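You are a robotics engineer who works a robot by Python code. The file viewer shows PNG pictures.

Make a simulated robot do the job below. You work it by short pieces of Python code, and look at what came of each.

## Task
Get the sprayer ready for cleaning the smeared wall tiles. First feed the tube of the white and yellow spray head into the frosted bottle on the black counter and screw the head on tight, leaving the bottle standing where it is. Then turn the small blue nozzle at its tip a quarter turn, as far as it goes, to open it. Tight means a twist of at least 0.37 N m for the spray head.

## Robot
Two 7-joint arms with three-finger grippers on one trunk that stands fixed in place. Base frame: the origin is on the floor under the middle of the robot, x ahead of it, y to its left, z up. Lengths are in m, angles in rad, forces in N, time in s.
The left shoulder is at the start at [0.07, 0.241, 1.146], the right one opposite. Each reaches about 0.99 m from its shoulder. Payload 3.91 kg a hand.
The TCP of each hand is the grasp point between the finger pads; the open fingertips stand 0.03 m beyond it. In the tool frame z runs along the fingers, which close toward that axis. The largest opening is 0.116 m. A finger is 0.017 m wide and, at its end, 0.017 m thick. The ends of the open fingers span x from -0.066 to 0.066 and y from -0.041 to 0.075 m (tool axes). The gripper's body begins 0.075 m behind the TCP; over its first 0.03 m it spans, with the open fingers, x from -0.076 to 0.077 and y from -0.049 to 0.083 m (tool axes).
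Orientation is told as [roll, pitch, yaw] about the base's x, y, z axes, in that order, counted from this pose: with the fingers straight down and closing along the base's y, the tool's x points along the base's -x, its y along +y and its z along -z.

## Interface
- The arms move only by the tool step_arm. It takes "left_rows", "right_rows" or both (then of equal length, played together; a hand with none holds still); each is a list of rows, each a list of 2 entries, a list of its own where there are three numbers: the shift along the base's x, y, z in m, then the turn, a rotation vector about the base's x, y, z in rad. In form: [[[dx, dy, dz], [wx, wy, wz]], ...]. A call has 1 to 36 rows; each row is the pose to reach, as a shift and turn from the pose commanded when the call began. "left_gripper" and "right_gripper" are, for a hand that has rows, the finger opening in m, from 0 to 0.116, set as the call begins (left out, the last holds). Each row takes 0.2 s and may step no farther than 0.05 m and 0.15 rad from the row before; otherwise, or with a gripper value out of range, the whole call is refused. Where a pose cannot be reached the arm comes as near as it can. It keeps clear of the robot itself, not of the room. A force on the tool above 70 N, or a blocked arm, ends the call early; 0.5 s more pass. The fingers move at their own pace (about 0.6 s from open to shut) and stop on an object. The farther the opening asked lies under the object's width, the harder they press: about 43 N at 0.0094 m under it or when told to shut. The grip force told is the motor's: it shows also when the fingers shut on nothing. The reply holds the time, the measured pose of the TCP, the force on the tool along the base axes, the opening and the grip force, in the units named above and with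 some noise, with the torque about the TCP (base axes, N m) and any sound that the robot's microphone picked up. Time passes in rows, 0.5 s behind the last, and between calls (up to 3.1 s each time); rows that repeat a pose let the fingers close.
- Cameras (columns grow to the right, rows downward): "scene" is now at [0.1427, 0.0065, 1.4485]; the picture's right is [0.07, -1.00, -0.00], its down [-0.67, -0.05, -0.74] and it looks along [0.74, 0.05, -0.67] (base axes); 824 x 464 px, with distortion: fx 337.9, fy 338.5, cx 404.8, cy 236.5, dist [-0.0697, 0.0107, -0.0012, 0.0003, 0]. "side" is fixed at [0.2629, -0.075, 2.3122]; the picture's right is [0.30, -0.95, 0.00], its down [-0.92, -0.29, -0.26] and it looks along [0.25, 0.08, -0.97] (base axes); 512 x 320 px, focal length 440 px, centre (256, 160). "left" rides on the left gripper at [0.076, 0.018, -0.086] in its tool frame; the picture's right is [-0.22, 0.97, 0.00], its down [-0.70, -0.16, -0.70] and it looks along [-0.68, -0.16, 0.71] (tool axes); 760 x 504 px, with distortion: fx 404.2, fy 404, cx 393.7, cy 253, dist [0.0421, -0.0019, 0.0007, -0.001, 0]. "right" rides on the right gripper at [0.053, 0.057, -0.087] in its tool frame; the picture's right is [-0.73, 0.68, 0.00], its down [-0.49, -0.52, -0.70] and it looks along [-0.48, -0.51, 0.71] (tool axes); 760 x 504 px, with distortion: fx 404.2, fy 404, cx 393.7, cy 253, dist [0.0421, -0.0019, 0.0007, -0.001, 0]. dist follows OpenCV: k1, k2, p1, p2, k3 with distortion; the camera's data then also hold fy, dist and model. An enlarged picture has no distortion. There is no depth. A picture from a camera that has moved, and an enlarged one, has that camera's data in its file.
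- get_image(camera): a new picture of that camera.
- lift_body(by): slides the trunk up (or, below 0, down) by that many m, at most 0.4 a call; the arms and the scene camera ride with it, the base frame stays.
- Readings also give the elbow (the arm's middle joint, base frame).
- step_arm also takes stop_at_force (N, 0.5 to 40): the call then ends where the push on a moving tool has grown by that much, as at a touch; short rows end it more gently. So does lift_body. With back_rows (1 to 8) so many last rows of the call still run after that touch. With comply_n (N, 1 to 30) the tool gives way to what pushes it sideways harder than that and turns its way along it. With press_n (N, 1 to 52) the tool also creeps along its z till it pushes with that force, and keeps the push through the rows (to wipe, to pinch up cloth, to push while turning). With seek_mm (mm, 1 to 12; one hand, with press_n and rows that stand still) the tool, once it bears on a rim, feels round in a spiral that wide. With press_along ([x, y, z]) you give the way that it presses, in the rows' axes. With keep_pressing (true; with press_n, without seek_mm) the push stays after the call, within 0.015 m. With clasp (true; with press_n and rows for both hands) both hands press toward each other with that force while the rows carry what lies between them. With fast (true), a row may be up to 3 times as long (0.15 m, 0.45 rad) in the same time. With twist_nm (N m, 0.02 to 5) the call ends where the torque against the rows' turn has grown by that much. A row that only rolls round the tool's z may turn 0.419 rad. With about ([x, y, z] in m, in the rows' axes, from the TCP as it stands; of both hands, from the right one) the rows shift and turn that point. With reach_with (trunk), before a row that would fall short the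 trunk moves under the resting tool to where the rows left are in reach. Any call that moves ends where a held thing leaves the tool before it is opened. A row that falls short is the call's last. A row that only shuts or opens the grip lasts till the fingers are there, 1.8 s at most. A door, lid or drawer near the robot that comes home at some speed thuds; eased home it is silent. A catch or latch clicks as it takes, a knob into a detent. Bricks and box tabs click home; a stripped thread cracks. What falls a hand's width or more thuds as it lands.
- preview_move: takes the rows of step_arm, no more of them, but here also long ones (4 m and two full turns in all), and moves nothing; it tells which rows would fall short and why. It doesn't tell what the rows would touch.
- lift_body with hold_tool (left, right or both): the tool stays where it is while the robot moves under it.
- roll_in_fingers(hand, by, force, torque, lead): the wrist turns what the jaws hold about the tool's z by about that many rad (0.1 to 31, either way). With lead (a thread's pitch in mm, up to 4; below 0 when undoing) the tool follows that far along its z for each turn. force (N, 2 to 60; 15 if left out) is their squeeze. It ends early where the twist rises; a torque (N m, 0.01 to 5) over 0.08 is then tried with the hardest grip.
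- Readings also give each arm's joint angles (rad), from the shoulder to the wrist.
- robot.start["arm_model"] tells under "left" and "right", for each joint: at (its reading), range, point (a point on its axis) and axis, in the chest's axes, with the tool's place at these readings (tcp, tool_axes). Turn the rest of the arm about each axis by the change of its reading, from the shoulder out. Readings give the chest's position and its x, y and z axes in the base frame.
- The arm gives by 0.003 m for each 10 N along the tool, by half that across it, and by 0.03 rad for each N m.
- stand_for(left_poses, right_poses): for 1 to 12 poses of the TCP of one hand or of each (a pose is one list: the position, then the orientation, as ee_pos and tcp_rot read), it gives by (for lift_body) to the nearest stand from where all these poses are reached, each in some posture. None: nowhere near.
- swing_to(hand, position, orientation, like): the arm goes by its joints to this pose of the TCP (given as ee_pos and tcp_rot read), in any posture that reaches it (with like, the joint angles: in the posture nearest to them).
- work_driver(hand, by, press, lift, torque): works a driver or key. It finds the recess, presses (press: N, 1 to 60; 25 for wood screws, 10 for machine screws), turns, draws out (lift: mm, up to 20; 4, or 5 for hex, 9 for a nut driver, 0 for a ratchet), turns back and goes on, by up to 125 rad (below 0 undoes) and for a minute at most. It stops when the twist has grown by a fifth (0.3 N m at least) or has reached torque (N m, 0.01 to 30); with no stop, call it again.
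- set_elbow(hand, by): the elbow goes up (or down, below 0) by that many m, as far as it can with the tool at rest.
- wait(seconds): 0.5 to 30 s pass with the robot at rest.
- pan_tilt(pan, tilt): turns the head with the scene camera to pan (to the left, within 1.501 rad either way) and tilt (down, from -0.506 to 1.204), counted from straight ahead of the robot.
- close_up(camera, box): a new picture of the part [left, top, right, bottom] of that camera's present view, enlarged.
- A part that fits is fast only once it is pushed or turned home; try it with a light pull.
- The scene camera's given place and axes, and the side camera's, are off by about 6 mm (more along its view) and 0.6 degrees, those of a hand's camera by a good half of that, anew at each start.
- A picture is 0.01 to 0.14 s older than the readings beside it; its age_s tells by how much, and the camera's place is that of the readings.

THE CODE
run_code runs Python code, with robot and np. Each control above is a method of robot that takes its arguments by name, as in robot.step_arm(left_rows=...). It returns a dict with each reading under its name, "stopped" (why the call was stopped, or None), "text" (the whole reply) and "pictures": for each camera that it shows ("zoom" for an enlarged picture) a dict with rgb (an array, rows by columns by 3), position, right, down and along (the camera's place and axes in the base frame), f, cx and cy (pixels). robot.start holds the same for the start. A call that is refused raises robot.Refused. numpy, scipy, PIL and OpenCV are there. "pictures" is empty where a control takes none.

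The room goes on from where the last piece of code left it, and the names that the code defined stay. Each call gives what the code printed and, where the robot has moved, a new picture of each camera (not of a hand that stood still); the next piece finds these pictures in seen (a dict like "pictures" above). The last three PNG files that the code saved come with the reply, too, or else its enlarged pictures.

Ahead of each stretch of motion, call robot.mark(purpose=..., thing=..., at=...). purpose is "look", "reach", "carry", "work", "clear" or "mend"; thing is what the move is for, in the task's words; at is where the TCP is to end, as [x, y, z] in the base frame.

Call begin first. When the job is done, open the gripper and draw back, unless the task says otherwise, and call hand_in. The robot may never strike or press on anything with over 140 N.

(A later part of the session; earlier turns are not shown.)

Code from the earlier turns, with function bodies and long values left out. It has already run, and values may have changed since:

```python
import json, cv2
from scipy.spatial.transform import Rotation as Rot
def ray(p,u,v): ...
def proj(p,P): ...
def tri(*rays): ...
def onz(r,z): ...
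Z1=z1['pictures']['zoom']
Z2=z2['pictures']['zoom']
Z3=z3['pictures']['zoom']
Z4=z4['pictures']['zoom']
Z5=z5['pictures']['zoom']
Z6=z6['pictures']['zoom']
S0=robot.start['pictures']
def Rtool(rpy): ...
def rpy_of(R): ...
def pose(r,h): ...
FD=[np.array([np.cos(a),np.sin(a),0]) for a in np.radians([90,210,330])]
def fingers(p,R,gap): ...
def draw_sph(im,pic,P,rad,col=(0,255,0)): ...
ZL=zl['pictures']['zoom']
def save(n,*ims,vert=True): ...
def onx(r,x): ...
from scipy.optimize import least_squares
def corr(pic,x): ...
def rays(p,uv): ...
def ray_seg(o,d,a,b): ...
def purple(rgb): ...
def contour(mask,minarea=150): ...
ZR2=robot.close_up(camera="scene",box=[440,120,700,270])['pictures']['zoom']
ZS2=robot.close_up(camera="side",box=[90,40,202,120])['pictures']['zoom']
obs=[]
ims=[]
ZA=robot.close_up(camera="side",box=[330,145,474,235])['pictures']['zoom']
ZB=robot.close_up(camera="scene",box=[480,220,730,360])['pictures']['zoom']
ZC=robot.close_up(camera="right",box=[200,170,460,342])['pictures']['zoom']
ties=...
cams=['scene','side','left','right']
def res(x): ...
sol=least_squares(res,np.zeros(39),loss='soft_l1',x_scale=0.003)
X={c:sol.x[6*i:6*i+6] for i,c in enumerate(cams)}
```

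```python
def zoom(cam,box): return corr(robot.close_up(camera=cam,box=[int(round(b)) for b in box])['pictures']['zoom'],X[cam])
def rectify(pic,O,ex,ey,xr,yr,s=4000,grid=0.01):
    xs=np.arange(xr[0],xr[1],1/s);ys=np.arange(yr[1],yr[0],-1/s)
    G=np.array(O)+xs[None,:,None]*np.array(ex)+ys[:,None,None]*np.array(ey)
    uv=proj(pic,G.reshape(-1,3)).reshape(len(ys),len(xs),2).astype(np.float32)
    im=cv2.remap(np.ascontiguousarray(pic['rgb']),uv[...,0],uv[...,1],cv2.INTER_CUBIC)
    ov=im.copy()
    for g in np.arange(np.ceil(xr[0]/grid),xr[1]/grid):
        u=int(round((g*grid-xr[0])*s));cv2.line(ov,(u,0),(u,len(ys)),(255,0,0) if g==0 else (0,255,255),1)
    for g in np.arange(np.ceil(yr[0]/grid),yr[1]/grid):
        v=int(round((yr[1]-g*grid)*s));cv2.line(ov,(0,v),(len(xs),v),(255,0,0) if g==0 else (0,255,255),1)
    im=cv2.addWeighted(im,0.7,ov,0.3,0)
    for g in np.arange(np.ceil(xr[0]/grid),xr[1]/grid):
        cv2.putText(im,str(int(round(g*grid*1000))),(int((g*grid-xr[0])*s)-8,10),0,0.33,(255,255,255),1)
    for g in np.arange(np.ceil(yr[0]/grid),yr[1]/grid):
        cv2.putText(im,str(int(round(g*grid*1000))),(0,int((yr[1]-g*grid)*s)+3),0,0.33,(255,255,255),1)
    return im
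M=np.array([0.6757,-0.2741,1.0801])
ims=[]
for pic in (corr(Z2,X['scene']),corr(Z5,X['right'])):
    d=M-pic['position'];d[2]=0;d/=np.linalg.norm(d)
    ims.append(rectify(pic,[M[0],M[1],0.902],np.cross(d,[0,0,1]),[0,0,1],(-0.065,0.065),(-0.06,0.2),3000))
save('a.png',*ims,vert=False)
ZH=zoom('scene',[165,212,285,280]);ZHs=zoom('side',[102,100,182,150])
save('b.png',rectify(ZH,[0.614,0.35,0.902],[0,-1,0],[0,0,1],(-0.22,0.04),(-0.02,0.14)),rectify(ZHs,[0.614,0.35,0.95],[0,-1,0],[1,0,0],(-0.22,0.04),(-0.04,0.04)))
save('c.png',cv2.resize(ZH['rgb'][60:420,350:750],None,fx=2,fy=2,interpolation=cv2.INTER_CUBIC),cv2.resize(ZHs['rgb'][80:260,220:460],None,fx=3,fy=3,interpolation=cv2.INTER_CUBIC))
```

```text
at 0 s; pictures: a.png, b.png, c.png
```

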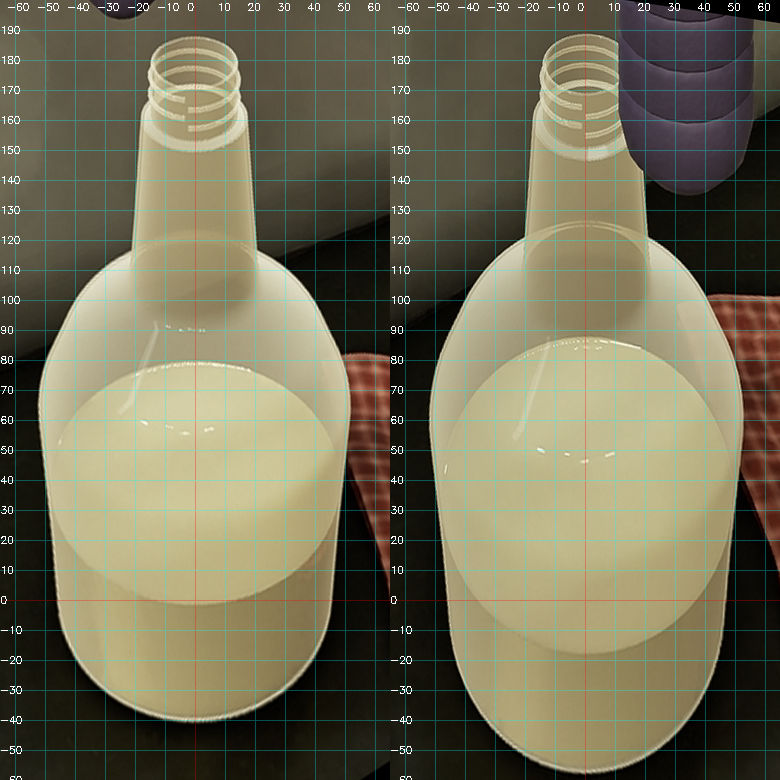

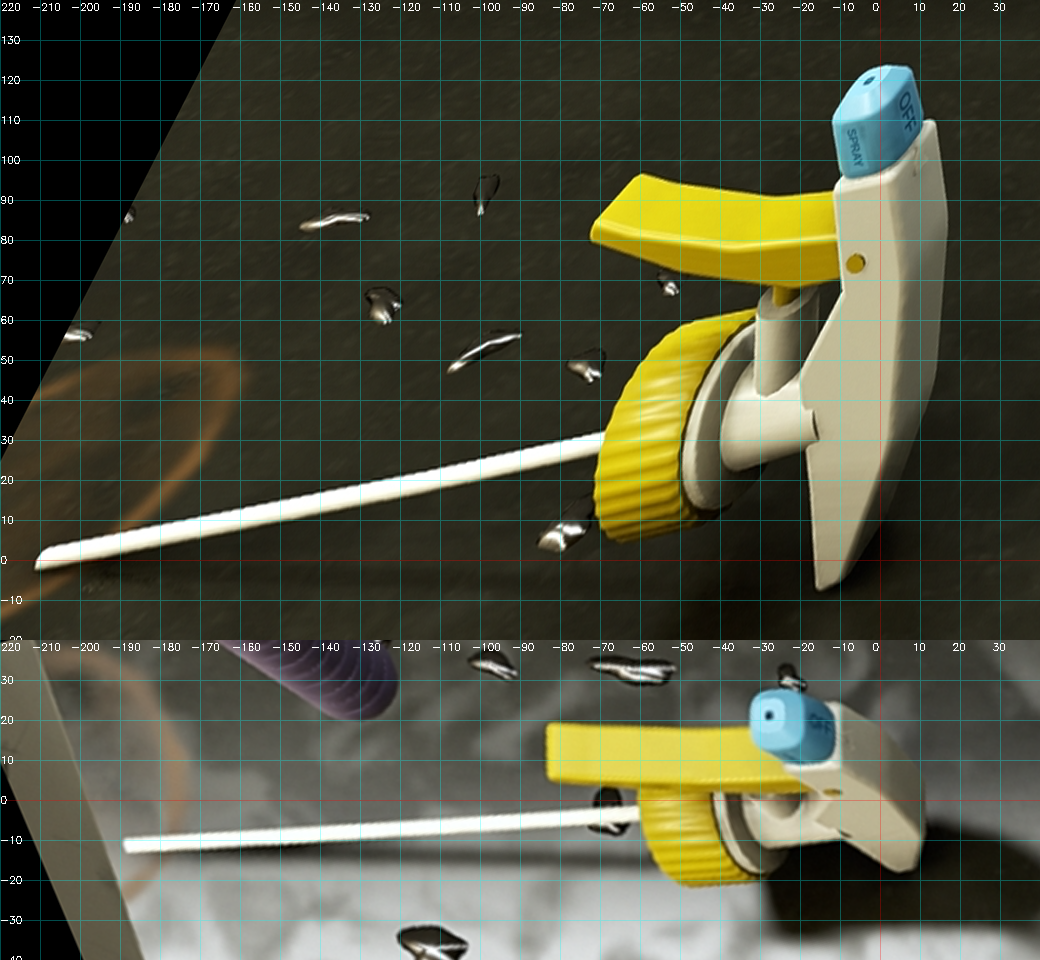

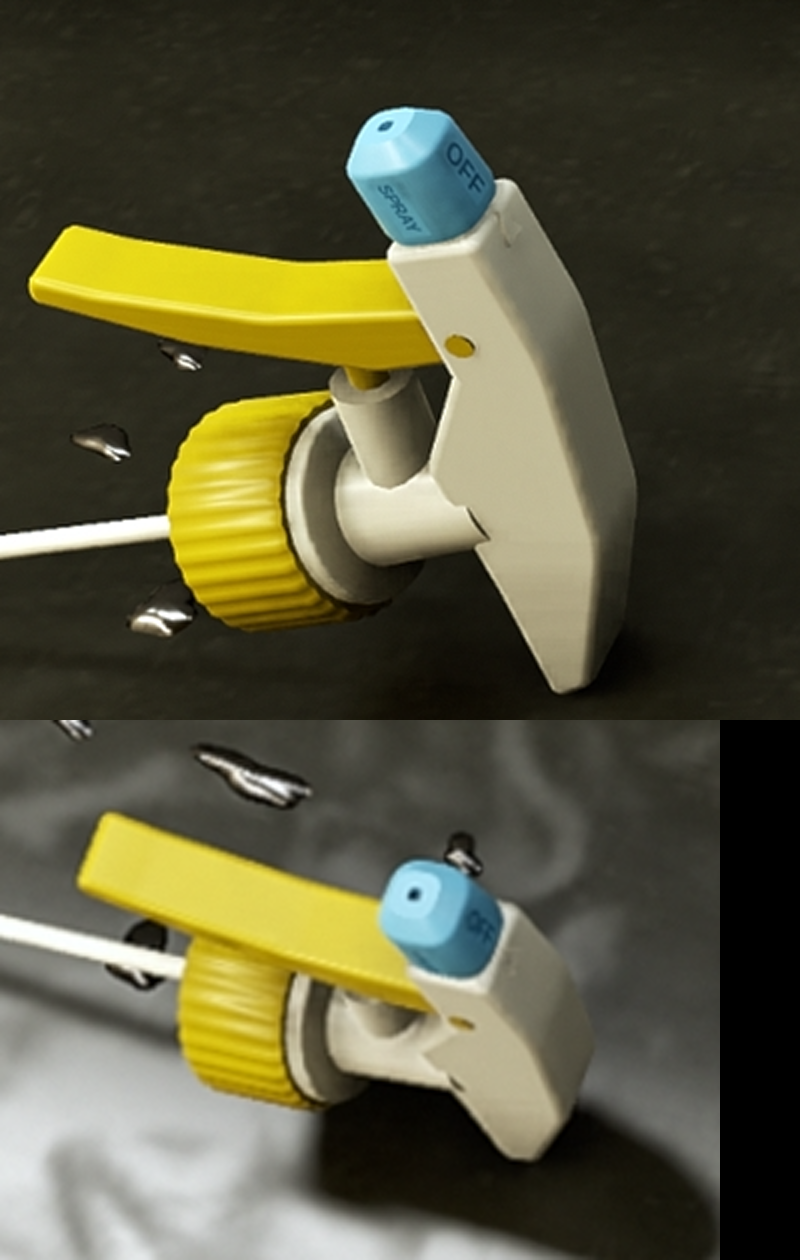

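```python
def t2(a,b):
    return tri(ray(ZH,350+(a[0]+.5)/2-.5,60+(a[1]+.5)/2-.5),ray(ZHs,220+(b[0]+.5)/3-.5,80+(b[1]-720+.5)/3-.5))
HP={}
for n,a,b in [('hole',(385,126),(414,894)),('pin',(460,346),(461,1022)),('trigN',(31,288),(79,880)),('trigF',(72,228),(107,815)),('ftN',(468,254),(472,987)),('ftF',(513,182),(512,904)),('fbN',(388,247),(408,967)),('ridN',(591,551),(556,1118)),('ridF',(636,482),(594,1050)),('tail',(556,692),(508,1156)),('notch',(430,470),(428,1046)),('dark',(478,523),(457,1084))]:
    HP[n],e=t2(a,b);print(n,HP[n],round(e[0],4))
def plane_of(pic,a,b):
    o,d1=ray(pic,*a);_,d2=ray(pic,*b);n=np.cross(d1,d2);return o,n/np.linalg.norm(n)
def centerline(pic,u0,u1,v0,v1):
    g=pic['rgb'].astype(float).min(2);pts=[]
    for u in range(u0,u1,4):
        vc=int(v0+(v1-v0)*(u-u0)/(u1-u0));w=np.clip(g[vc-12:vc+13,u]-190,0,None)
        if w.sum()>0: pts.append((u,vc-12+(w*np.arange(25)).sum()/w.sum()))
    pts=np.array(pts);c=np.polyfit(pts[:,0],pts[:,1],1);print('resid',np.abs(np.polyval(c,pts[:,0])-pts[:,1]).max())
    return (u0,np.polyval(c,u0)),(u1,np.polyval(c,u1))
A=np.array([0.6134,0.552,0.9043]);B=np.array([0.615,0.425,0.931]);pl=[]
for pic in (ZH,ZHs):
    a,b=proj(pic,[A,B]);pl.append(plane_of(pic,*centerline(pic,int(a[0]),int(b[0]),a[1],b[1])))
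ax=np.cross(pl[0][1],pl[1][1]);ax/=np.linalg.norm(ax);ax*=np.sign(ax[2]);print('axis',ax)
tip=np.linalg.solve(np.array([pl[0][1],pl[1][1],[0,1,0]]),[pl[0][0]@pl[0][1],pl[1][0]@pl[1][1],0.5592]);print(tip)
f=HP['hole']-tip;f-=ax*(f@ax);f/=np.linalg.norm(f);RH=np.c_[f,np.cross(ax,f),ax];print(RH)
for n in HP: print(n,RH.T@(HP[n]-tip))
save('a.png',rectify(ZH,tip,f,ax,(-0.06,0.095),(0.12,0.24),5000),rectify(ZH,tip+RH[:,1]*0.009*np.sign(-RH[0,1]),f,ax,(-0.06,0.095),(0.12,0.24),5000))
```

```text
hole [0.616  0.3544 1.02  ] 0.0
pin [0.6078 0.3515 0.9824] 0.0001
trigN [0.6102 0.4186 0.9884] 0.0
trigF [0.6218 0.4174 0.9904] 0.0003
ftN [0.6095 0.3458 1.0003] 0.0006
ftF [0.6244 0.3443 1.0019] 0.0004
fbN [0.6089 0.357  1.0017] 0.0
ridN [0.6084 0.3448 0.9364] 0.0
ridF [0.6212 0.3418 0.9395] 0.0003
tail [0.6081 0.361  0.9017] 0.0001
notch [0.6093 0.3655 0.953 ] 0.0008
dark [0.6074 0.361  0.9429] 0.0
resid 1.1755024019467442
resid 0.28883641781823144
axis [ 0.0057 -0.9804  0.197 ]
[0.6148 0.5592 0.9021]
[[-0.0009 -1.      0.0057]
 [ 0.197  -0.0058 -0.9804]
 [ 0.9804  0.0003  0.197 ]]
hole [0.0752 0.     0.224 ]
pin [0.0378 0.0083 0.2194]
trigN [0.0569 0.0055 0.1549]
trigF [ 0.0586 -0.0062  0.1565]
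ftN [0.0542 0.0066 0.2286]
ftF [ 0.0555 -0.0083  0.2304]
fbN [0.0578 0.0071 0.2179]
ridN [-0.0086  0.0076  0.2169]
ridF [-0.0062 -0.0051  0.2206]
tail [-0.0394  0.0079  0.1942]
notch [0.0118 0.0066 0.1999]
dark [0.001  0.0086 0.2023]
at 0 s; pictures: a.png
```

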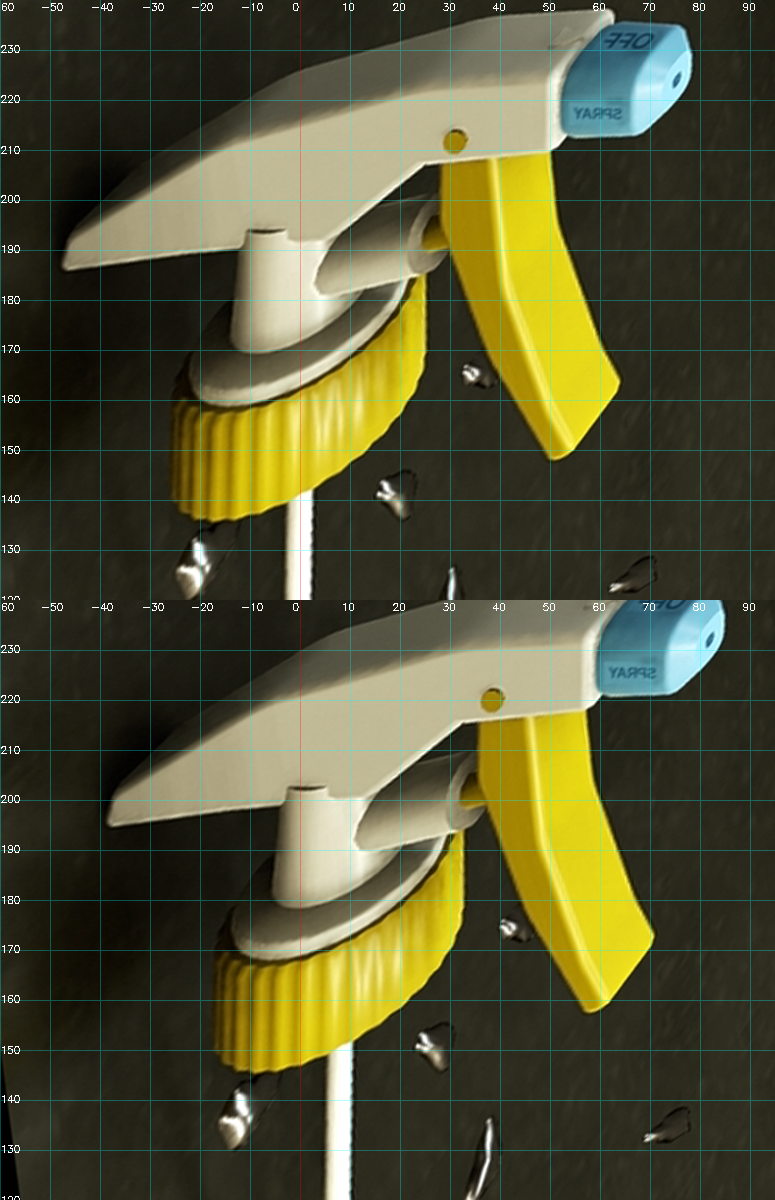

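```python
ZB1=zoom('scene',[470,188,640,284]);ZB2=zoom('right',[350,188,572,336]);ZB3=zoom('side',[315,143,395,193])
ims=[];BC=[]
for pic in (ZB1,ZB2,ZB3):
    im=np.ascontiguousarray(pic['rgb']).copy();g=cv2.GaussianBlur(im.astype(np.float32),(0,0),0.7)
    m=(g[...,1]>(95 if pic is not ZB3 else 120))&(g[...,0]/(g[...,1]+1)<1.2)&(g[...,2]/(g[...,1]+1)<0.92)
    m=cv2.morphologyEx(m.astype(np.uint8),cv2.MORPH_OPEN,np.ones((7,7),np.uint8))
    n,lab=cv2.connectedComponents(m);u,v=proj(pic,[M[0],M[1],0.95])[0];m=lab==lab[int(v),int(u)]
    pts=contour(m)[::3];BC.append(pts)
    for u,v in pts: im[v,u]=(255,0,0)
    ims.append(im)
save('a.png',*ims)
```

```text
at 0 s; pictures: a.png
```

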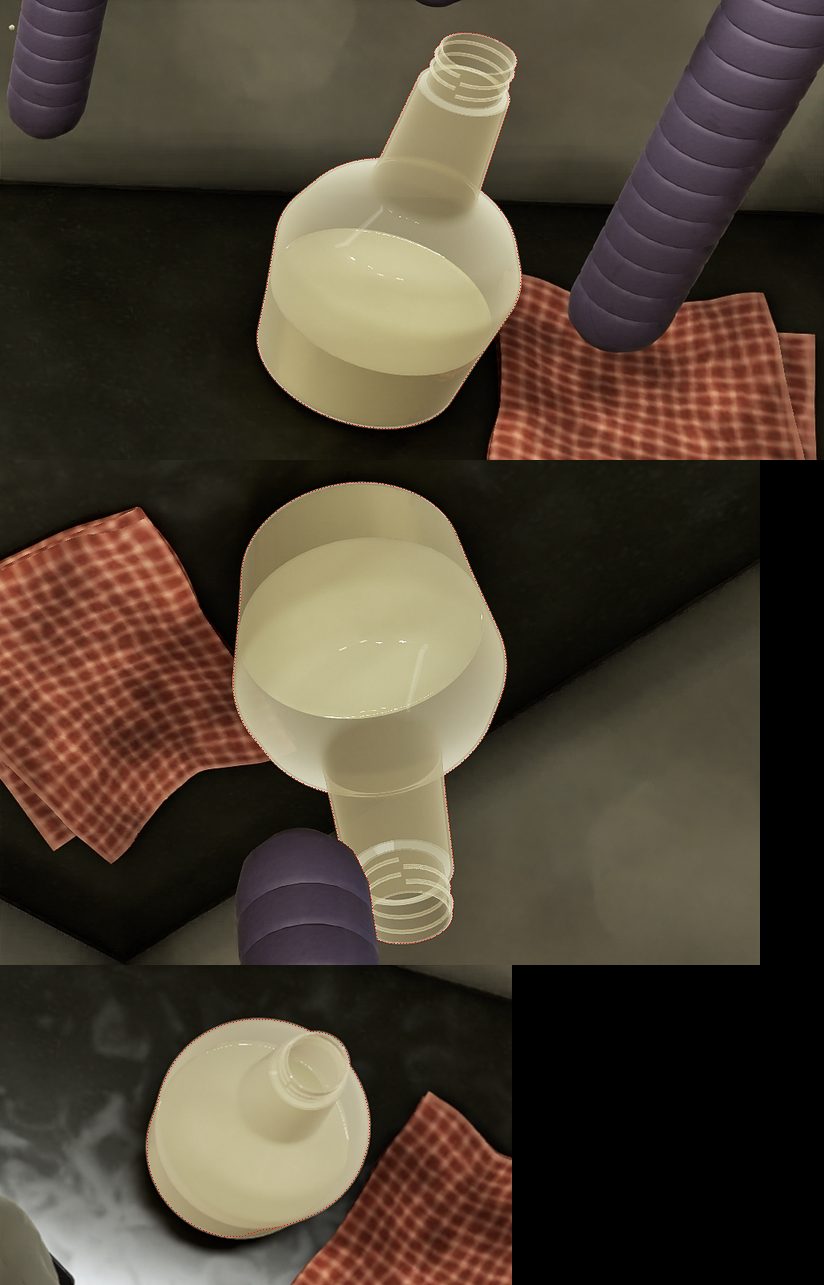

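```python
RS=[rays(p,c) for p,c in zip((ZB1,ZB2,ZB3),BC)]
k=~((BC[1][:,0]<385)&(BC[1][:,1]>375));RS[1]=(RS[1][0],RS[1][1][k])
def prof(x): return np.array([x[2],x[2]+.003,x[3],x[4],x[5],x[6],x[6]+.002,x[7]]),np.array([x[8]-.002,x[8],x[9],x[10],x[11],x[12],x[13],x[13]])
def bres(x):
    zs,rs=prof(x);t=np.linspace(0,7,141);zz=np.interp(t,range(8),zs);rr=np.interp(t,range(8),rs);out=[]
    for o,d in RS:
        P=o[:2]+d[:,None,:2]*((zz-o[2])[None,:,None]/d[:,None,2:])
        out.append((np.linalg.norm(P-x[:2],axis=2)-rr).min(1))
    return np.concatenate(out)/0.0004
s=least_squares(bres,[M[0],M[1],0.902,0.967,0.995,1.012,1.062,1.08,0.046,0.051,0.036,0.021,0.018,0.0145],loss='soft_l1',x_scale=0.002)
print(s.x[:2],prof(s.x),np.sqrt(np.mean(s.fun**2)))
BX=s.x[:2].copy();BPROF=prof(s.x)
ZM=zoom('right',[410,272,536,356]);ZM2=zoom('scene',[500,170,638,248])
save('a.png',cv2.resize(ZM['rgb'][100:400,220:520],None,fx=2,fy=2,interpolation=cv2.INTER_CUBIC),cv2.resize(ZM2['rgb'][100:300,310:510],None,fx=3,fy=3,interpolation=cv2.INTER_CUBIC),vert=False)
```

```text
[ 0.6749 -0.2735] (array([0.9041, 0.9071, 0.9735, 0.9923, 1.0137, 1.0642, 1.0662, 1.0816]), array([0.043 , 0.045 , 0.0516, 0.0429, 0.0213, 0.0176, 0.0148, 0.0148])) 1.1708731248436215
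at 0 s; pictures: a.png
```

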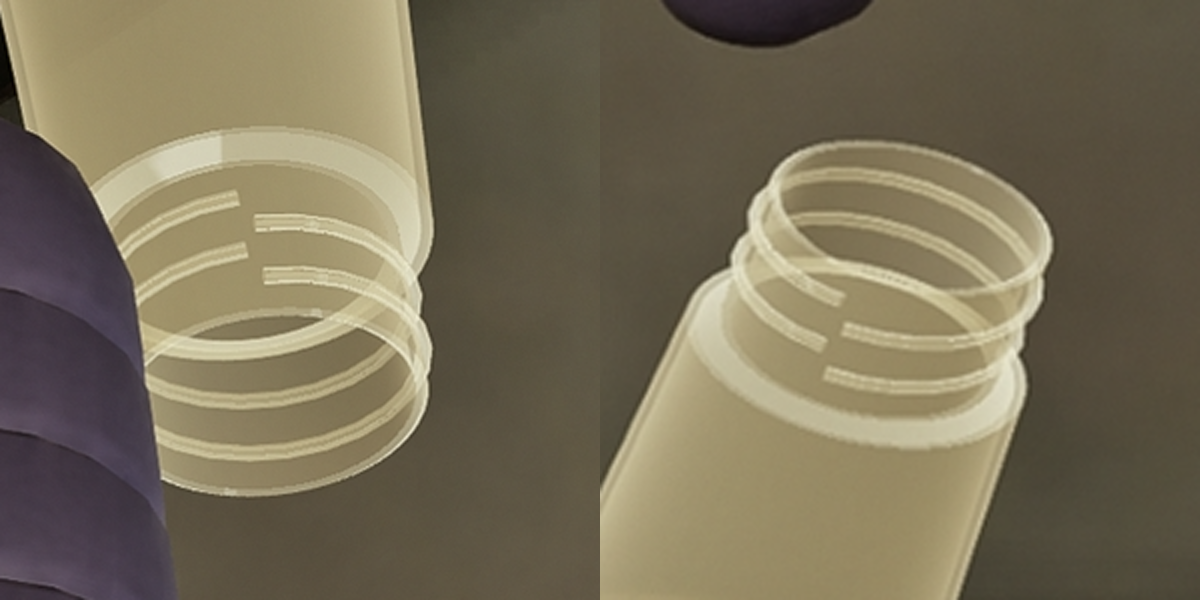

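```python
AM=robot.start['arm_model']
def fk(h,q,r=None):
    r=r or last;m=AM[h];Rr=np.eye(3);t=np.zeros(3);pts=[];axs=[]
    for i in range(7):
        a=np.array(m['axis'][i]);a/=np.linalg.norm(a);p=np.array(m['point'][i])
        pts.append(Rr@p+t);axs.append(Rr@a)
        Q=Rot.from_rotvec(a*(q[i]-m['at'][i])).as_matrix()
        t=t+Rr@(p-Q@p);Rr=Rr@Q
    C=np.array(r['chest axes']).T;c=np.array(r['chest position'])
    return C@(Rr@np.array(m['tcp'])+t)+c,C@Rr@np.array(m['tool_axes']).T,np.array(pts)@C.T+c,np.array(axs)@C.T
last=robot.start
def ik(h,q0,p,R,it=30):
    q=np.array(q0,float);rg=np.array(AM[h]['range'])
    for _ in range(it):
        P,Q,pts,axs=fk(h,q);e=np.r_[p-P,0.3*Rot.from_matrix(R@Q.T).as_rotvec()]
        if np.linalg.norm(e)<1e-4:break
        J=np.vstack([np.cross(axs,P-pts).T,0.3*axs.T])
        q=np.clip(q+J.T@np.linalg.solve(J@J.T+1e-4*np.eye(6),e),rg[:,0]+.03,rg[:,1]-.03)
    return q,np.linalg.norm(e)
CMD={h:pose(robot.start,h) for h in ('left','right')}
def rv(A,B): return Rot.from_matrix(A@B.T).as_rotvec()
def Rv(v): return Rot.from_rotvec(v).as_matrix()
def ease(n,a=0.25):
    t=(np.arange(n)+.5)/n;v=np.minimum(1,np.minimum(t,1-t)/a);v=np.sin(v*np.pi/2);return np.cumsum(v)/v.sum()
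def bez(P,t):
    P=[np.array(p,float) for p in P]
    while len(P)>1: P=[(1-t)*a+t*b for a,b in zip(P[:-1],P[1:])]
    return P[0]
def path(P,Ra,Rb,n,rspan=(0,1),a=0.25):
    w=rv(Rb,Ra);return [(bez(P,t),Rv(w*np.clip((t-rspan[0])/(rspan[1]-rspan[0]),0,1))@Ra) for t in ease(n,a)]
def rows(h,poses,base=None):
    p0,Q0=base or CMD[h];return [[(p-p0).tolist(),rv(R,Q0).tolist()] for p,R in poses]
def steps(h,poses,base=None):
    ps=[base or CMD[h]]+list(poses)
    return max(np.linalg.norm(a[0]-b[0]) for a,b in zip(ps,ps[1:])),max(np.linalg.norm(rv(a[1],b[1])) for a,b in zip(ps,ps[1:]))
def show(r,hs=('left','right')):
    print('t',r['time'],'stopped:',r['stopped'],{k:v for k,v in r.items() if k not in robot.start})
    for h in hs: print(h,*[f"{k}={r[h+'_'+k]}" for k in ('ee_pos','tcp_rot','force','torque','finger_gap','gripper_force','joint angles','elbow')])
def go(left=None,right=None,**kw):
    global last
    P={'left':left,'right':right}
    for h in P:
        if P[h] is not None: kw[h+'_rows']=rows(h,P[h])
    last=robot.step_arm(**kw)
    for h in P:
        if P[h] is not None: CMD[h]=P[h][-1] if not last['stopped'] and 'press_n' not in kw and 'comply_n' not in kw else pose(last,h)
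    show(last,[h for h in P if P[h] is not None]);return last
def pickpose(tip,RH,al=np.radians(18)):
    f,yH,ax=RH.T;z=-np.cos(al)*ax-np.sin(al)*f;x=np.cos(al)*f-np.sin(al)*ax;y=np.cross(z,x)
    return tip+0.2175*ax+0.012*f-0.0055*y,np.c_[x,y,z]
pP,RP=pickpose(tip,RH);print(pP,rpy_of(RP))
pre=pP-0.07*RP[:,2]-0.002*RP[:,1]
p0,Q0=CMD['right']
path1=path([p0,p0+[0.06,0.14,-0.06],pre-0.10*RP[:,2],pre],Q0,RP,18)
print(steps('right',path1))
print(robot.preview_move(right_rows=rows('right',path1+path([pre,pP],RP,RP,4)))['text'])
q=robot.start['right_joint angles']
for p,R in path1[::3]+[(pP,RP)]:
    q,e=ik('right',q,p,R);print(q,round(e,4),fk('right',q)[2][3],fk('right',q)[2][5])
```

```text
[0.6105 0.3483 0.9567] [-0.0006  1.0583 -1.5655]
(np.float64(0.04129231639535855), np.float64(0.1236710718028881))
every row is in reach
[ 2.6703  0.6674  1.1768  1.8732  1.7687  2.0685 -2.7444] 0.0001 [ 0.2218 -0.4458  1.4161] [ 0.4213 -0.1162  1.4845]
[ 2.4906  0.5719  1.2283  1.7768  1.9091  1.8902 -2.4258] 0.0001 [ 0.2776 -0.4149  1.4003] [ 0.4769 -0.0815  1.4468]
[ 2.2534  0.4428  1.2678  1.6404  2.0656  1.596  -2.045 ] 0.0 [ 0.3462 -0.3708  1.358 ] [ 0.5478 -0.0359  1.3714]
[ 2.0314  0.3172  1.2912  1.4977  2.1903  1.2844 -1.7285] 0.0 [ 0.398  -0.3261  1.2988] [0.6011 0.0078 1.2805]
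[ 1.8342  0.2063  1.3134  1.3782  2.2946  0.9609 -1.4418] 0.0001 [ 0.4284 -0.2854  1.2342] [0.6261 0.0491 1.1883]
[ 1.6989  0.1325  1.3223  1.3392  2.3766  0.6323 -1.16  ] 0.0001 [ 0.4393 -0.258   1.1857] [0.6174 0.0833 1.1163]
[ 1.5974 -0.0538  1.3189  1.1492  2.3948  0.5408 -1.1122] 0.0 [ 0.4383 -0.189   1.1479] [0.6117 0.1522 1.0671]
at 0 s; pictures: scene, side
```

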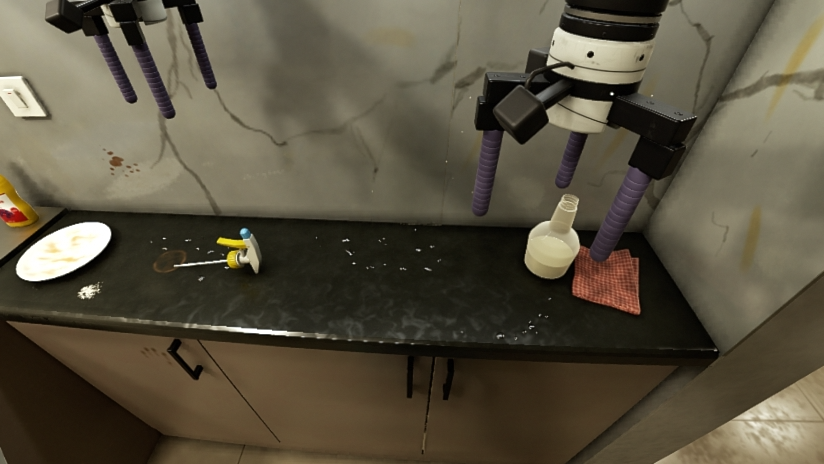

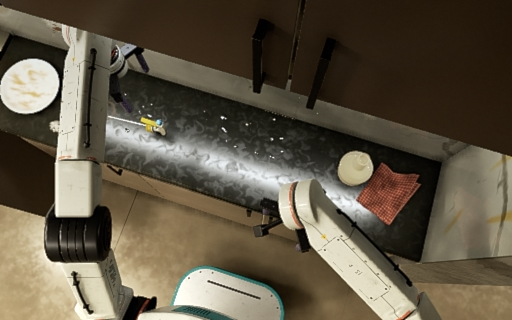

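```python
robot.mark(purpose="reach",thing="white and yellow spray head",at=pP.tolist())
r1=go(right=path1,right_gripper=0.052)
print(pre,r1['chest position'])
```

```text
t 4.8 stopped: None {"right joints allow a turn about the tool's z of": [4.363, -2.094]}
right ee_pos=[0.6101, 0.2871, 0.9913] tcp_rot=[-0.003, 1.059, -1.567] force=[-0.1, -0.4, -0.4] torque=[0.0, -0.01, 0.01] finger_gap=0.0521 gripper_force=0.1 joint angles=[1.696, 0.124, 1.304, 1.365, 2.424, 0.522, -1.079] elbow=[0.4398, -0.2532, 1.181]
[0.6089 0.2873 0.9911] [0.0059, 0.0014, 1.1458]
at 5 s; pictures: scene, right, side
```

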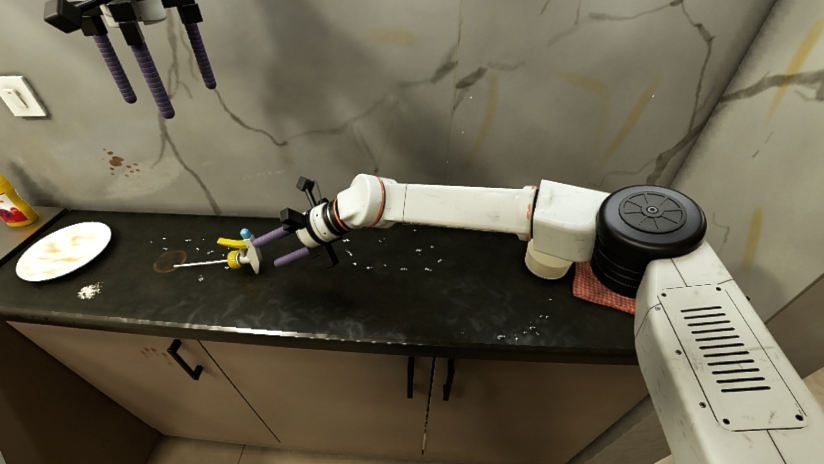

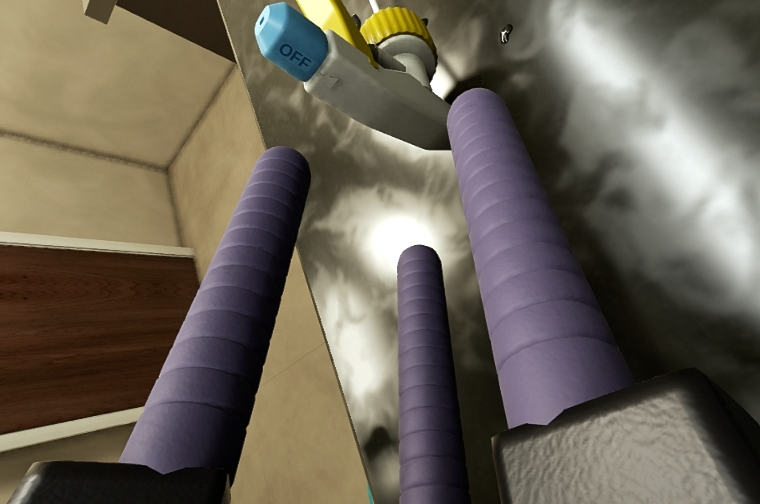

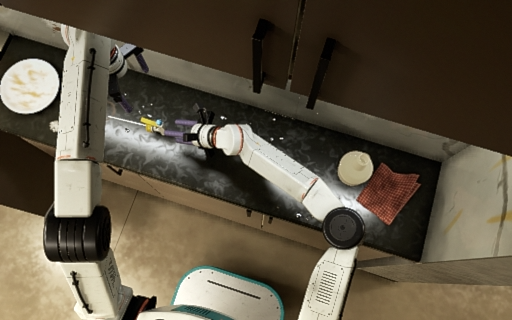

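```python
BODY=np.array([(-0.039,0.194),(-0.038,0.199),(-0.008,0.218),(0.03,0.229),(0.056,0.231),(0.056,0.217),(0.031,0.215),(0.011,0.2),(-0.003,0.199),(-0.039,0.194)])
def circ(r,z,n=40):
    t=np.linspace(0,2*np.pi,n);return np.c_[r*np.cos(t),r*np.sin(t),np.full(n,z)]
def head_lines():
    L=[np.c_[BODY[:,0],np.full(len(BODY),s),BODY[:,1]] for s in (-0.008,0.008)]
    L+=[circ(0.019,0.152),circ(0.019,0.175),np.array([[0,0,z] for z in np.linspace(0,0.152,8)]),np.array([[0.058,0,0.224],[0.0752,0,0.224]])]
    return L
def draw(im,pic,L,col=(0,255,0)):
    for l in L:
        if ((l-pic['position'])@pic['along']).min()<0.005: continue
        pts=proj(pic,l)
        if np.abs(pts).max()<1e4: cv2.polylines(im,[np.round(pts*16).astype(np.int32)],False,col,1,cv2.LINE_AA,4)
def overlay(pic,T=None,hands=(),bottle=False):
    im=np.ascontiguousarray(pic['rgb']).copy()
    if T is not None: draw(im,pic,[l@T[1].T+T[0] for l in head_lines()],(255,0,0))
    for h in hands:
        for a,b in fingers(*pose(last,h),last[h+'_finger_gap']): draw_sph(im,pic,a+(b-a)*0.025,0.008)
    if bottle: draw(im,pic,[circ(r,z)+[BX[0],BX[1],0] for z,r in zip(*BPROF)],(0,200,255))
    return im
ZP=zoom('right',[240,0,500,172]);ZP2=zoom('scene',[205,200,345,279]);ZP3=zoom('side',[130,100,215,153])
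save('a.png',overlay(ZP,(tip,RH),['right']),overlay(ZP2,(tip,RH),['right']),overlay(ZP3,(tip,RH),['right']))
save('b.png',ZP['rgb'])
```

```text
at 5 s; pictures: a.png, b.png
```

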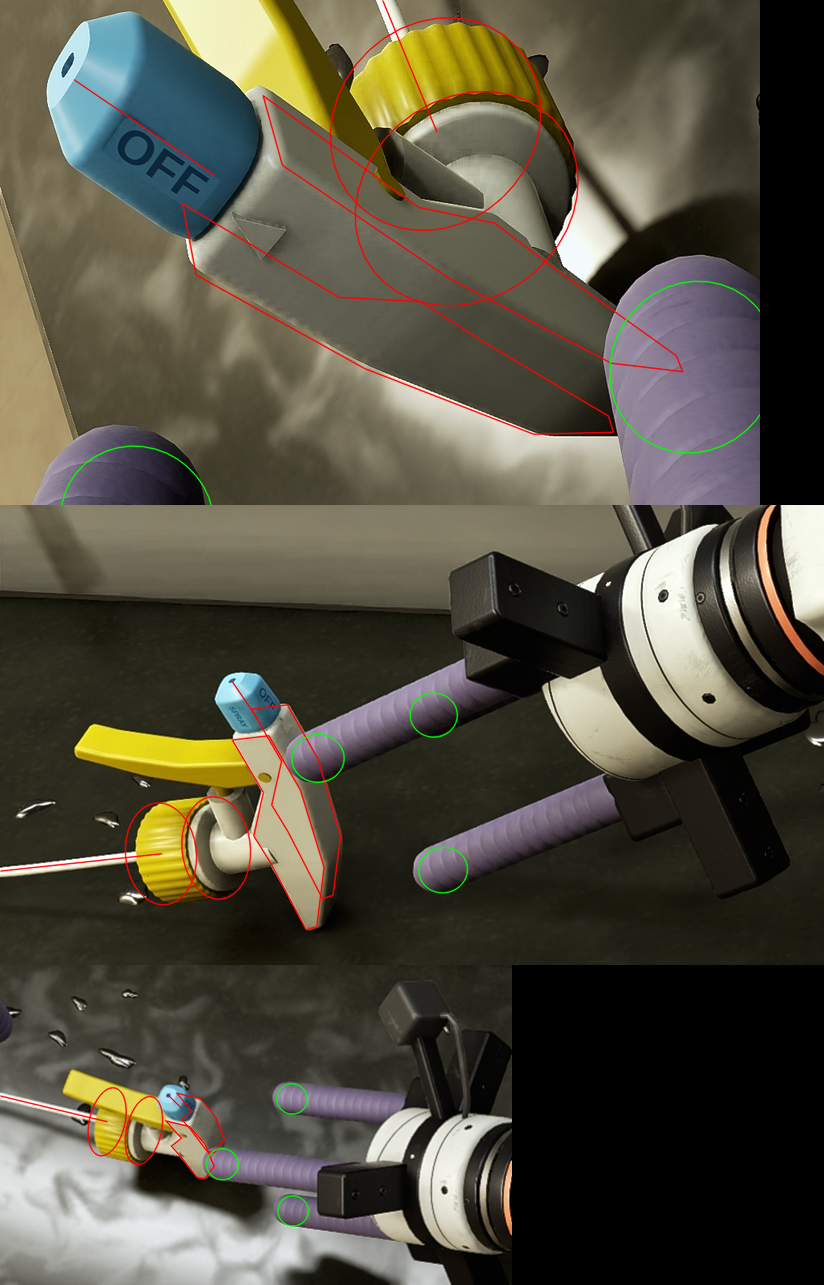

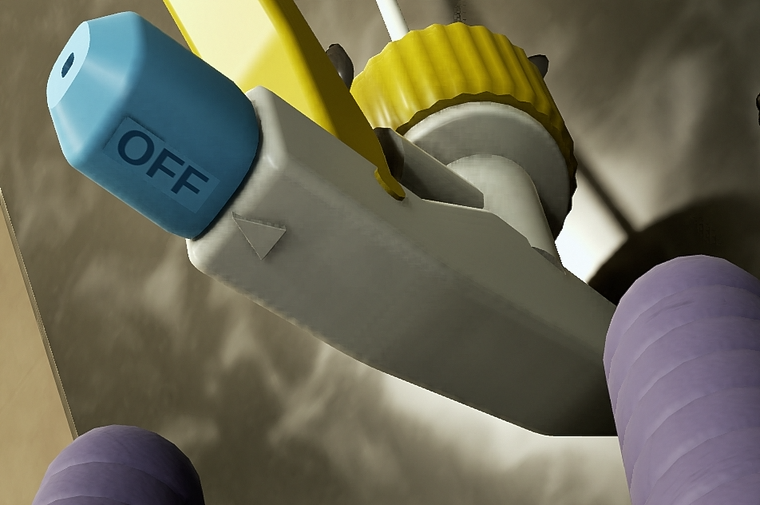

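```python
pG=pP+[-0.0006,0,0.0005]
r2=go(right=path([pre,pre+0.05*RP[:,2],pG],RP,RP,7,a=0.45))
if r2['stopped'] is None and np.linalg.norm(r2['right_force'])<3:
    r3=go(right=[(pG,RP)]*2,right_gripper=0.012)
ZP=zoom('right',[150,60,660,398]);ZP2=zoom('scene',[170,200,310,279])
save('a.png',overlay(ZP,(tip,RH)),overlay(ZP2,(tip,RH)))
```

```text
t 6.5 stopped: None {"right joints allow a turn about the tool's z of": [4.363, -2.094]}
right ee_pos=[0.6101, 0.3487, 0.9579] tcp_rot=[-0.003, 1.059, -1.567] force=[-0.2, 0.3, 0.0] torque=[0.02, -0.02, -0.01] finger_gap=0.0521 gripper_force=0.0 joint angles=[1.609, -0.042, 1.318, 1.178, 2.391, 0.525, -1.093] elbow=[0.4377, -0.1943, 1.1512]
t 7.5 stopped: None {'left_mean force': [0.15, 0.24, 0.04], 'right_mean force': [0.1, 0.18, -0.33], "right joints allow a turn about the tool's z of": [4.363, -2.094]}
right ee_pos=[0.6104, 0.3487, 0.9574] tcp_rot=[-0.005, 1.058, -1.569] force=[0.3, 0.1, -0.5] torque=[-0.02, -0.02, 0.0] finger_gap=0.0262 gripper_force=43.1 joint angles=[1.609, -0.044, 1.316, 1.175, 2.391, 0.527, -1.093] elbow=[0.4406, -0.1915, 1.1524]
at 8 s; pictures: scene, right, side, a.png
```

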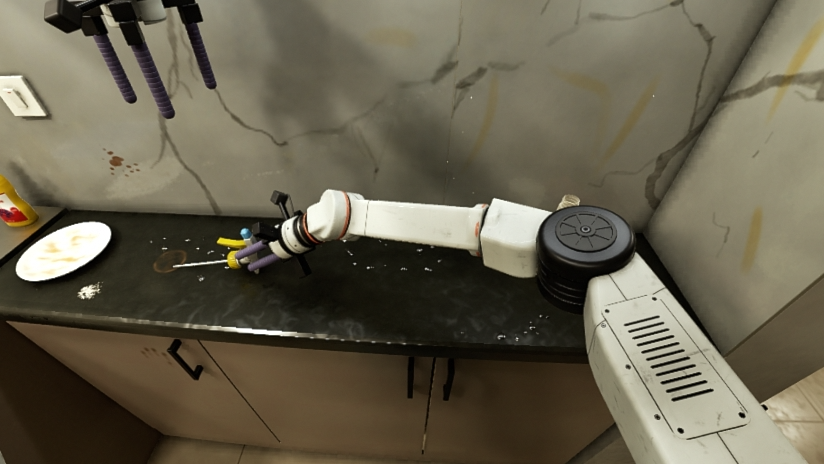

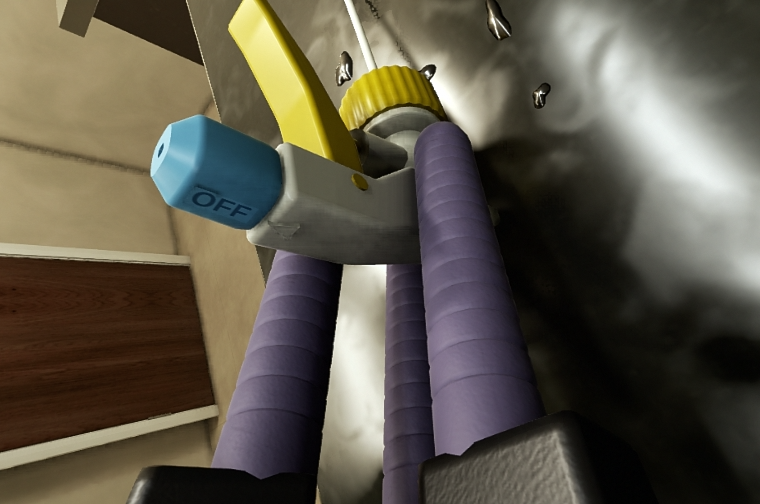

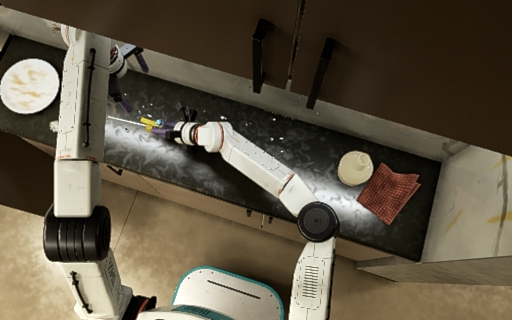

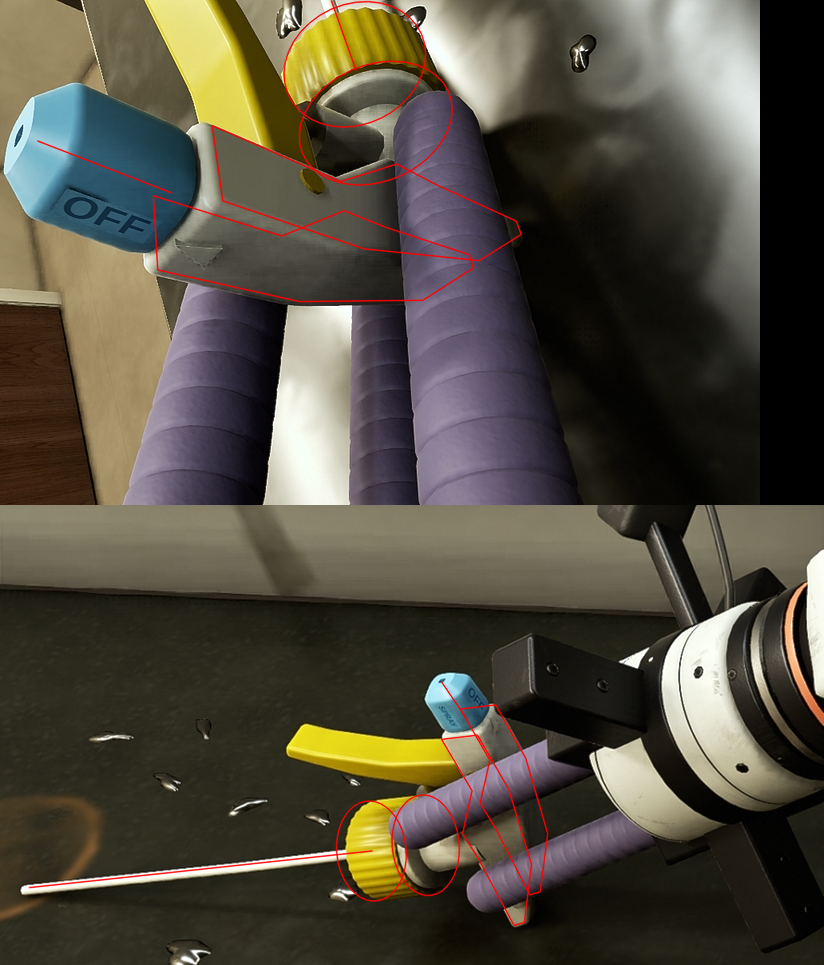

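```python
pm,Rm=pose(last,'right')
HT=(Rm.T@(tip-pm),Rm.T@RH)      # head frame in tool frame
def tool_for(tipw,azdeg,HT_=None):
    t,Q=HT_ or HT;R=Rv([0,0,np.radians(azdeg)])@Q.T;return np.array(tipw)-R@t,R
def headpose(pr=None):
    p,R=pr or pose(last,'right');return p+R@HT[0],R@HT[1]
def bottle_dist(P):
    zs,rs=BPROF;t=np.linspace(0,7,300);zz=np.interp(t,range(8),zs);rr=np.interp(t,range(8),rs)
    P=np.atleast_2d(P);rho=np.linalg.norm(P[:,:2]-BX,axis=1)
    return (np.hypot(rho[:,None]-rr,P[:,2:]-zz).min(1)*np.where(rho<np.interp(P[:,2],zs,rs,left=0,right=0),-1,1)).min()
def fclear(p,R,g): return np.array([bottle_dist(np.linspace(a,b,40))-0.0085 for a,b in fingers(p,R,g)])
def sideR(az,be,ps):
    az,be,ps=np.radians([az,be,ps]);z=np.array([np.cos(az)*np.cos(be),np.sin(az)*np.cos(be),-np.sin(be)])
    x=np.cross([0,0,1],z);x/=np.linalg.norm(x);return Rv(z*ps)@np.c_[x,np.cross(z,x),z]
for ps in (16,18,20):
  for g in (0.110,0.112):
    RL=sideR(-55,12,ps)
    def rr_(p):
        F=fingers(p,RL,g);c=fclear(p,RL,g);return [c[1],c[2],(F[1][0][2]+F[2][0][2])/2-0.938]
    pL=least_squares(rr_,np.r_[BX-0.05*RL[:2,2],0.97],diff_step=1e-4).x
    F=fingers(pL,RL,g);mid=(F[1][0]+F[2][0])/2
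    print(ps,g,pL,fclear(pL,RL,g),fclear(pL,RL,.116),'short',np.linalg.norm(mid[:2]-BX).round(4),[f[0][2].round(3) for f in F])
for az in (140,150,160,170):
    pI,RI=tool_for([*BX,1.10],az)
    pc=path([pG,pG+[0,-0.02,0.20],pI+[-0.03,0.30,0.02],pI],RP,RI,24,rspan=(0.08,0.9))
    print(az,steps('right',pc),robot.preview_move(right_rows=rows('right',pc))['text'])
    q=last['right_joint angles']
    for p,R in pc: q,e=ik('right',q,p,R)
    print(q,e,fk('right',q)[2][[3,5]])
```

```text
16 0.11 [ 0.6502 -0.2486  0.9723] [-0.0052 -0.     -0.    ] [-0.0042  0.0023  0.0029] short 0.02 [np.float64(1.028), np.float64(0.923), np.float64(0.953)]
16 0.112 [ 0.6514 -0.2508  0.9728] [-0.0046 -0.     -0.    ] [-0.0039  0.0015  0.002 ] short 0.0177 [np.float64(1.029), np.float64(0.923), np.float64(0.953)]
18 0.11 [ 0.6489 -0.2478  0.972 ] [-0.0025 -0.     -0.    ] [-0.0014  0.0022  0.0029] short 0.0214 [np.float64(1.027), np.float64(0.921), np.float64(0.955)]
18 0.112 [ 0.6499 -0.2498  0.9725] [-0.0019 -0.     -0.    ] [-0.0011  0.0015  0.0019] short 0.0193 [np.float64(1.028), np.float64(0.921), np.float64(0.955)]
20 0.11 [ 0.6476 -0.247   0.9717] [0.0002 0.     0.    ] [0.0014 0.0021 0.0029] short 0.0229 [np.float64(1.026), np.float64(0.92), np.float64(0.956)]
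20 0.112 [ 0.6485 -0.2488  0.9721] [ 0.0008 -0.     -0.    ] [0.0016 0.0014 0.0019] short 0.0209 [np.float64(1.027), np.float64(0.919), np.float64(0.957)]
140 (np.float64(0.04472090090236937), np.float64(0.09828908250530748)) every row is in reach
[ 2.6612  0.4121  0.6974  1.2207  1.6113  1.9431 -2.6652] 3.555675028129592e-05 [[ 0.2551 -0.3679  1.443 ]
 [ 0.6083 -0.2246  1.5312]]
150 (np.float64(0.04481896674408408), np.float64(0.10357259383044802)) every row is in reach
[ 2.6593  0.4667  0.7422  1.2528  1.601   1.9107 -2.7996] 3.60145998539085e-05 [[ 0.2515 -0.3857  1.4369]
 [ 0.6008 -0.2369  1.5312]]
160 (np.float64(0.044930075724023986), np.float64(0.10948237416271162)) every row is in reach
[ 2.6497  0.5185  0.788   1.2736  1.5923  1.8891 -2.9468] 3.636436899891319e-05 [[ 0.2498 -0.4021  1.429 ]
 [ 0.5956 -0.2504  1.5312]]
170 (np.float64(0.04505422162303739), np.float64(0.11591630216594444)) right hand would fall short: row 22, 23, 24 (row 22: joint 7 at its end (1 is at the shoulder); short by 0.019 m and 0.017 rad; another posture of the arm reaches the last pose; with reach_with the robot looks for a place from which the rows are in reach)
[ 2.6249  0.5713  0.8501  1.2831  1.5697  1.8878 -2.972 ] 0.0402242978695001 [[ 0.2514 -0.4183  1.418 ]
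 [ 0.5928 -0.2644  1.5311]]
at 8 s; pictures: scene, side
```

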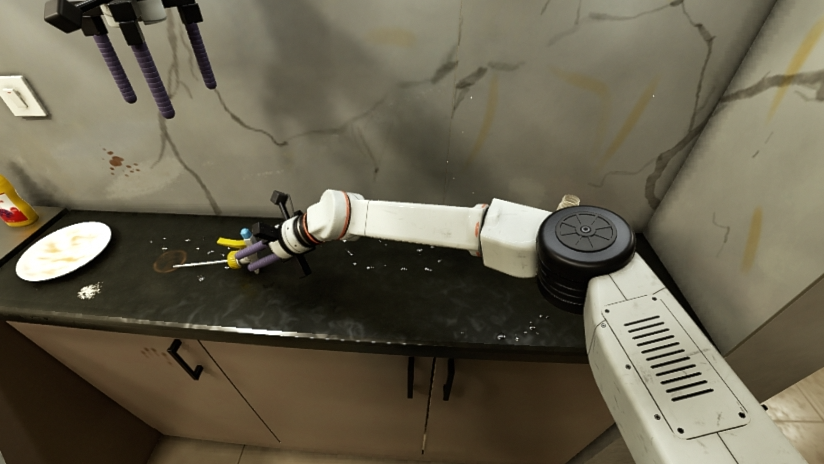

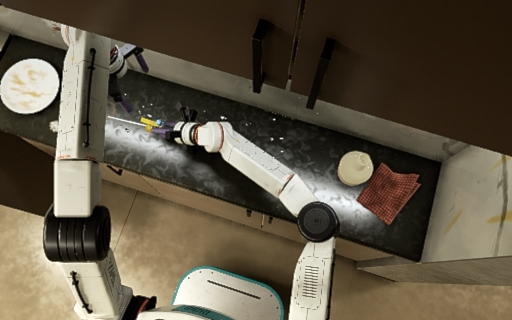

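```python
CAMT={}
for h in ('left','right'):
    p,R=pose(robot.start,h);c=corr(S0[h],X[h]);CAMT[h]=(R.T@(c['position']-p),R.T@np.c_[c['right'],c['down'],c['along']])
def virtcam(h,p,R):
    c=dict(S0[h]);c['position']=p+R@CAMT[h][0];c['right'],c['down'],c['along']=(R@CAMT[h][1]).T;return c
def sidegrip(az,be,ps,g=0.1115):
    RL=sideR(az,be,ps)
    def rr_(p):
        F=fingers(p,RL,g);c=fclear(p,RL,g);return [c[1],c[2],(F[1][0][2]+F[2][0][2])/2-0.938]
    return least_squares(rr_,np.r_[BX-0.05*RL[:2,2],0.97],diff_step=1e-4).x,RL
l0,QL0=CMD['left']
for ps in (20,-20):
  pL,RL0=sidegrip(-55,12,ps)
  for k in (0,120):
    RL=RL0@Rv([0,0,np.radians(k)]);preL=pL-0.07*RL[:,2]
    pl_=path([l0,l0+[-0.03,-0.12,-0.1],preL-0.12*RL[:,2],preL],QL0,RL,28)
    q=last['left_joint angles']
    for p,R in pl_+[(pL,RL)]: q,e=ik('left',q,p,R)
    print(ps,k,'turn',np.linalg.norm(rv(RL,QL0)).round(2),'cam',virtcam('left',pL,RL)['position'],'mouth px',proj(virtcam('left',pL,RL),[[*BX,1.08],[*BX,1.13]]).round(),q,round(e,4),fk('left',q)[2][[3,5]].ravel())
    print('   ',robot.preview_move(left_rows=rows('left',pl_+[(pL,RL)]))['text'])
```

```text
20 0 turn 2.94 cam [ 0.6571 -0.1505  1.0297] mouth px [[ 915. -110.]
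 [1696. -489.]] [ 2.2401 -0.3714  0.4647  1.6586 -0.7337  0.9481 -2.0688] 0.0001 [ 0.3566  0.0951  1.3336  0.5221 -0.068   1.0188]
    left hand would fall short: row 13, 14, 15, 16, 17, 18, 19, 20, 21, 22, 23, 24, 25, 26, 27, 28, 29 (row 13: the arm would meet the other arm; short by 0.036 m and 0.14 rad; another posture of the arm reaches the last pose; with reach_with the robot looks for a place from which the rows are in reach)
20 120 turn 1.81 cam [ 0.5495 -0.2242  1.0235] mouth px [[ -96.   37.]
 [-631. -124.]] [ 2.0906 -0.1423  0.6638  1.6588  2.8323 -0.8038 -0.8959] 0.0104 [ 0.4005  0.1706  1.3039  0.522  -0.068   1.0187]
    left hand would fall short: row 13, 14, 15, 16, 17, 18, 19, 20, 21, 22, 23, 24, 25, 26, 27, 28, 29 (row 13: the arm would meet the other arm; short by 0.016 m and 0.035 rad; another posture of the arm reaches the last pose; with reach_with the robot looks for a place from which the rows are in reach)
-20 0 turn 2.41 cam [ 0.6725 -0.1269  0.9805] mouth px [[729. 254.]
 [900. 291.]] [ 1.9917 -0.0208  0.7683  1.6385 -0.6897  0.7075 -1.7974] 0.0 [ 0.4191  0.2126  1.2752  0.5341 -0.0596  1.0188]
    left hand would fall short: row 14, 15, 16, 17, 18, 19, 20, 21, 22, 23, 24, 25, 26, 27, 28, 29 (row 14: the arm would meet the other arm; short by 0.038 m and 0.122 rad; the last pose is in reach with the trunk moved by 0.15 m; with reach_with the robot looks for a place from which the rows are in reach)
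-20 120 turn 2.28 cam [ 0.5968 -0.2     1.0577] mouth px [[    33.   -617.]
 [151231. 309433.]] [ 2.1544 -0.2296  0.5529  1.6385  2.8323 -0.8569  0.0078] 0.0 [ 0.385   0.1421  1.319   0.5341 -0.0596  1.0188]
    left hand would fall short: row 13, 14, 15, 16, 17, 18, 19, 20, 21, 22, 23, 24, 25, 26, 27, 28, 29 (row 13: the arm would meet the other arm; short by 0.007 m and 0.017 rad; another posture of the arm reaches the last pose; with reach_with the robot looks for a place from which the rows are in reach)
at 8 s; pictures: scene, side
```

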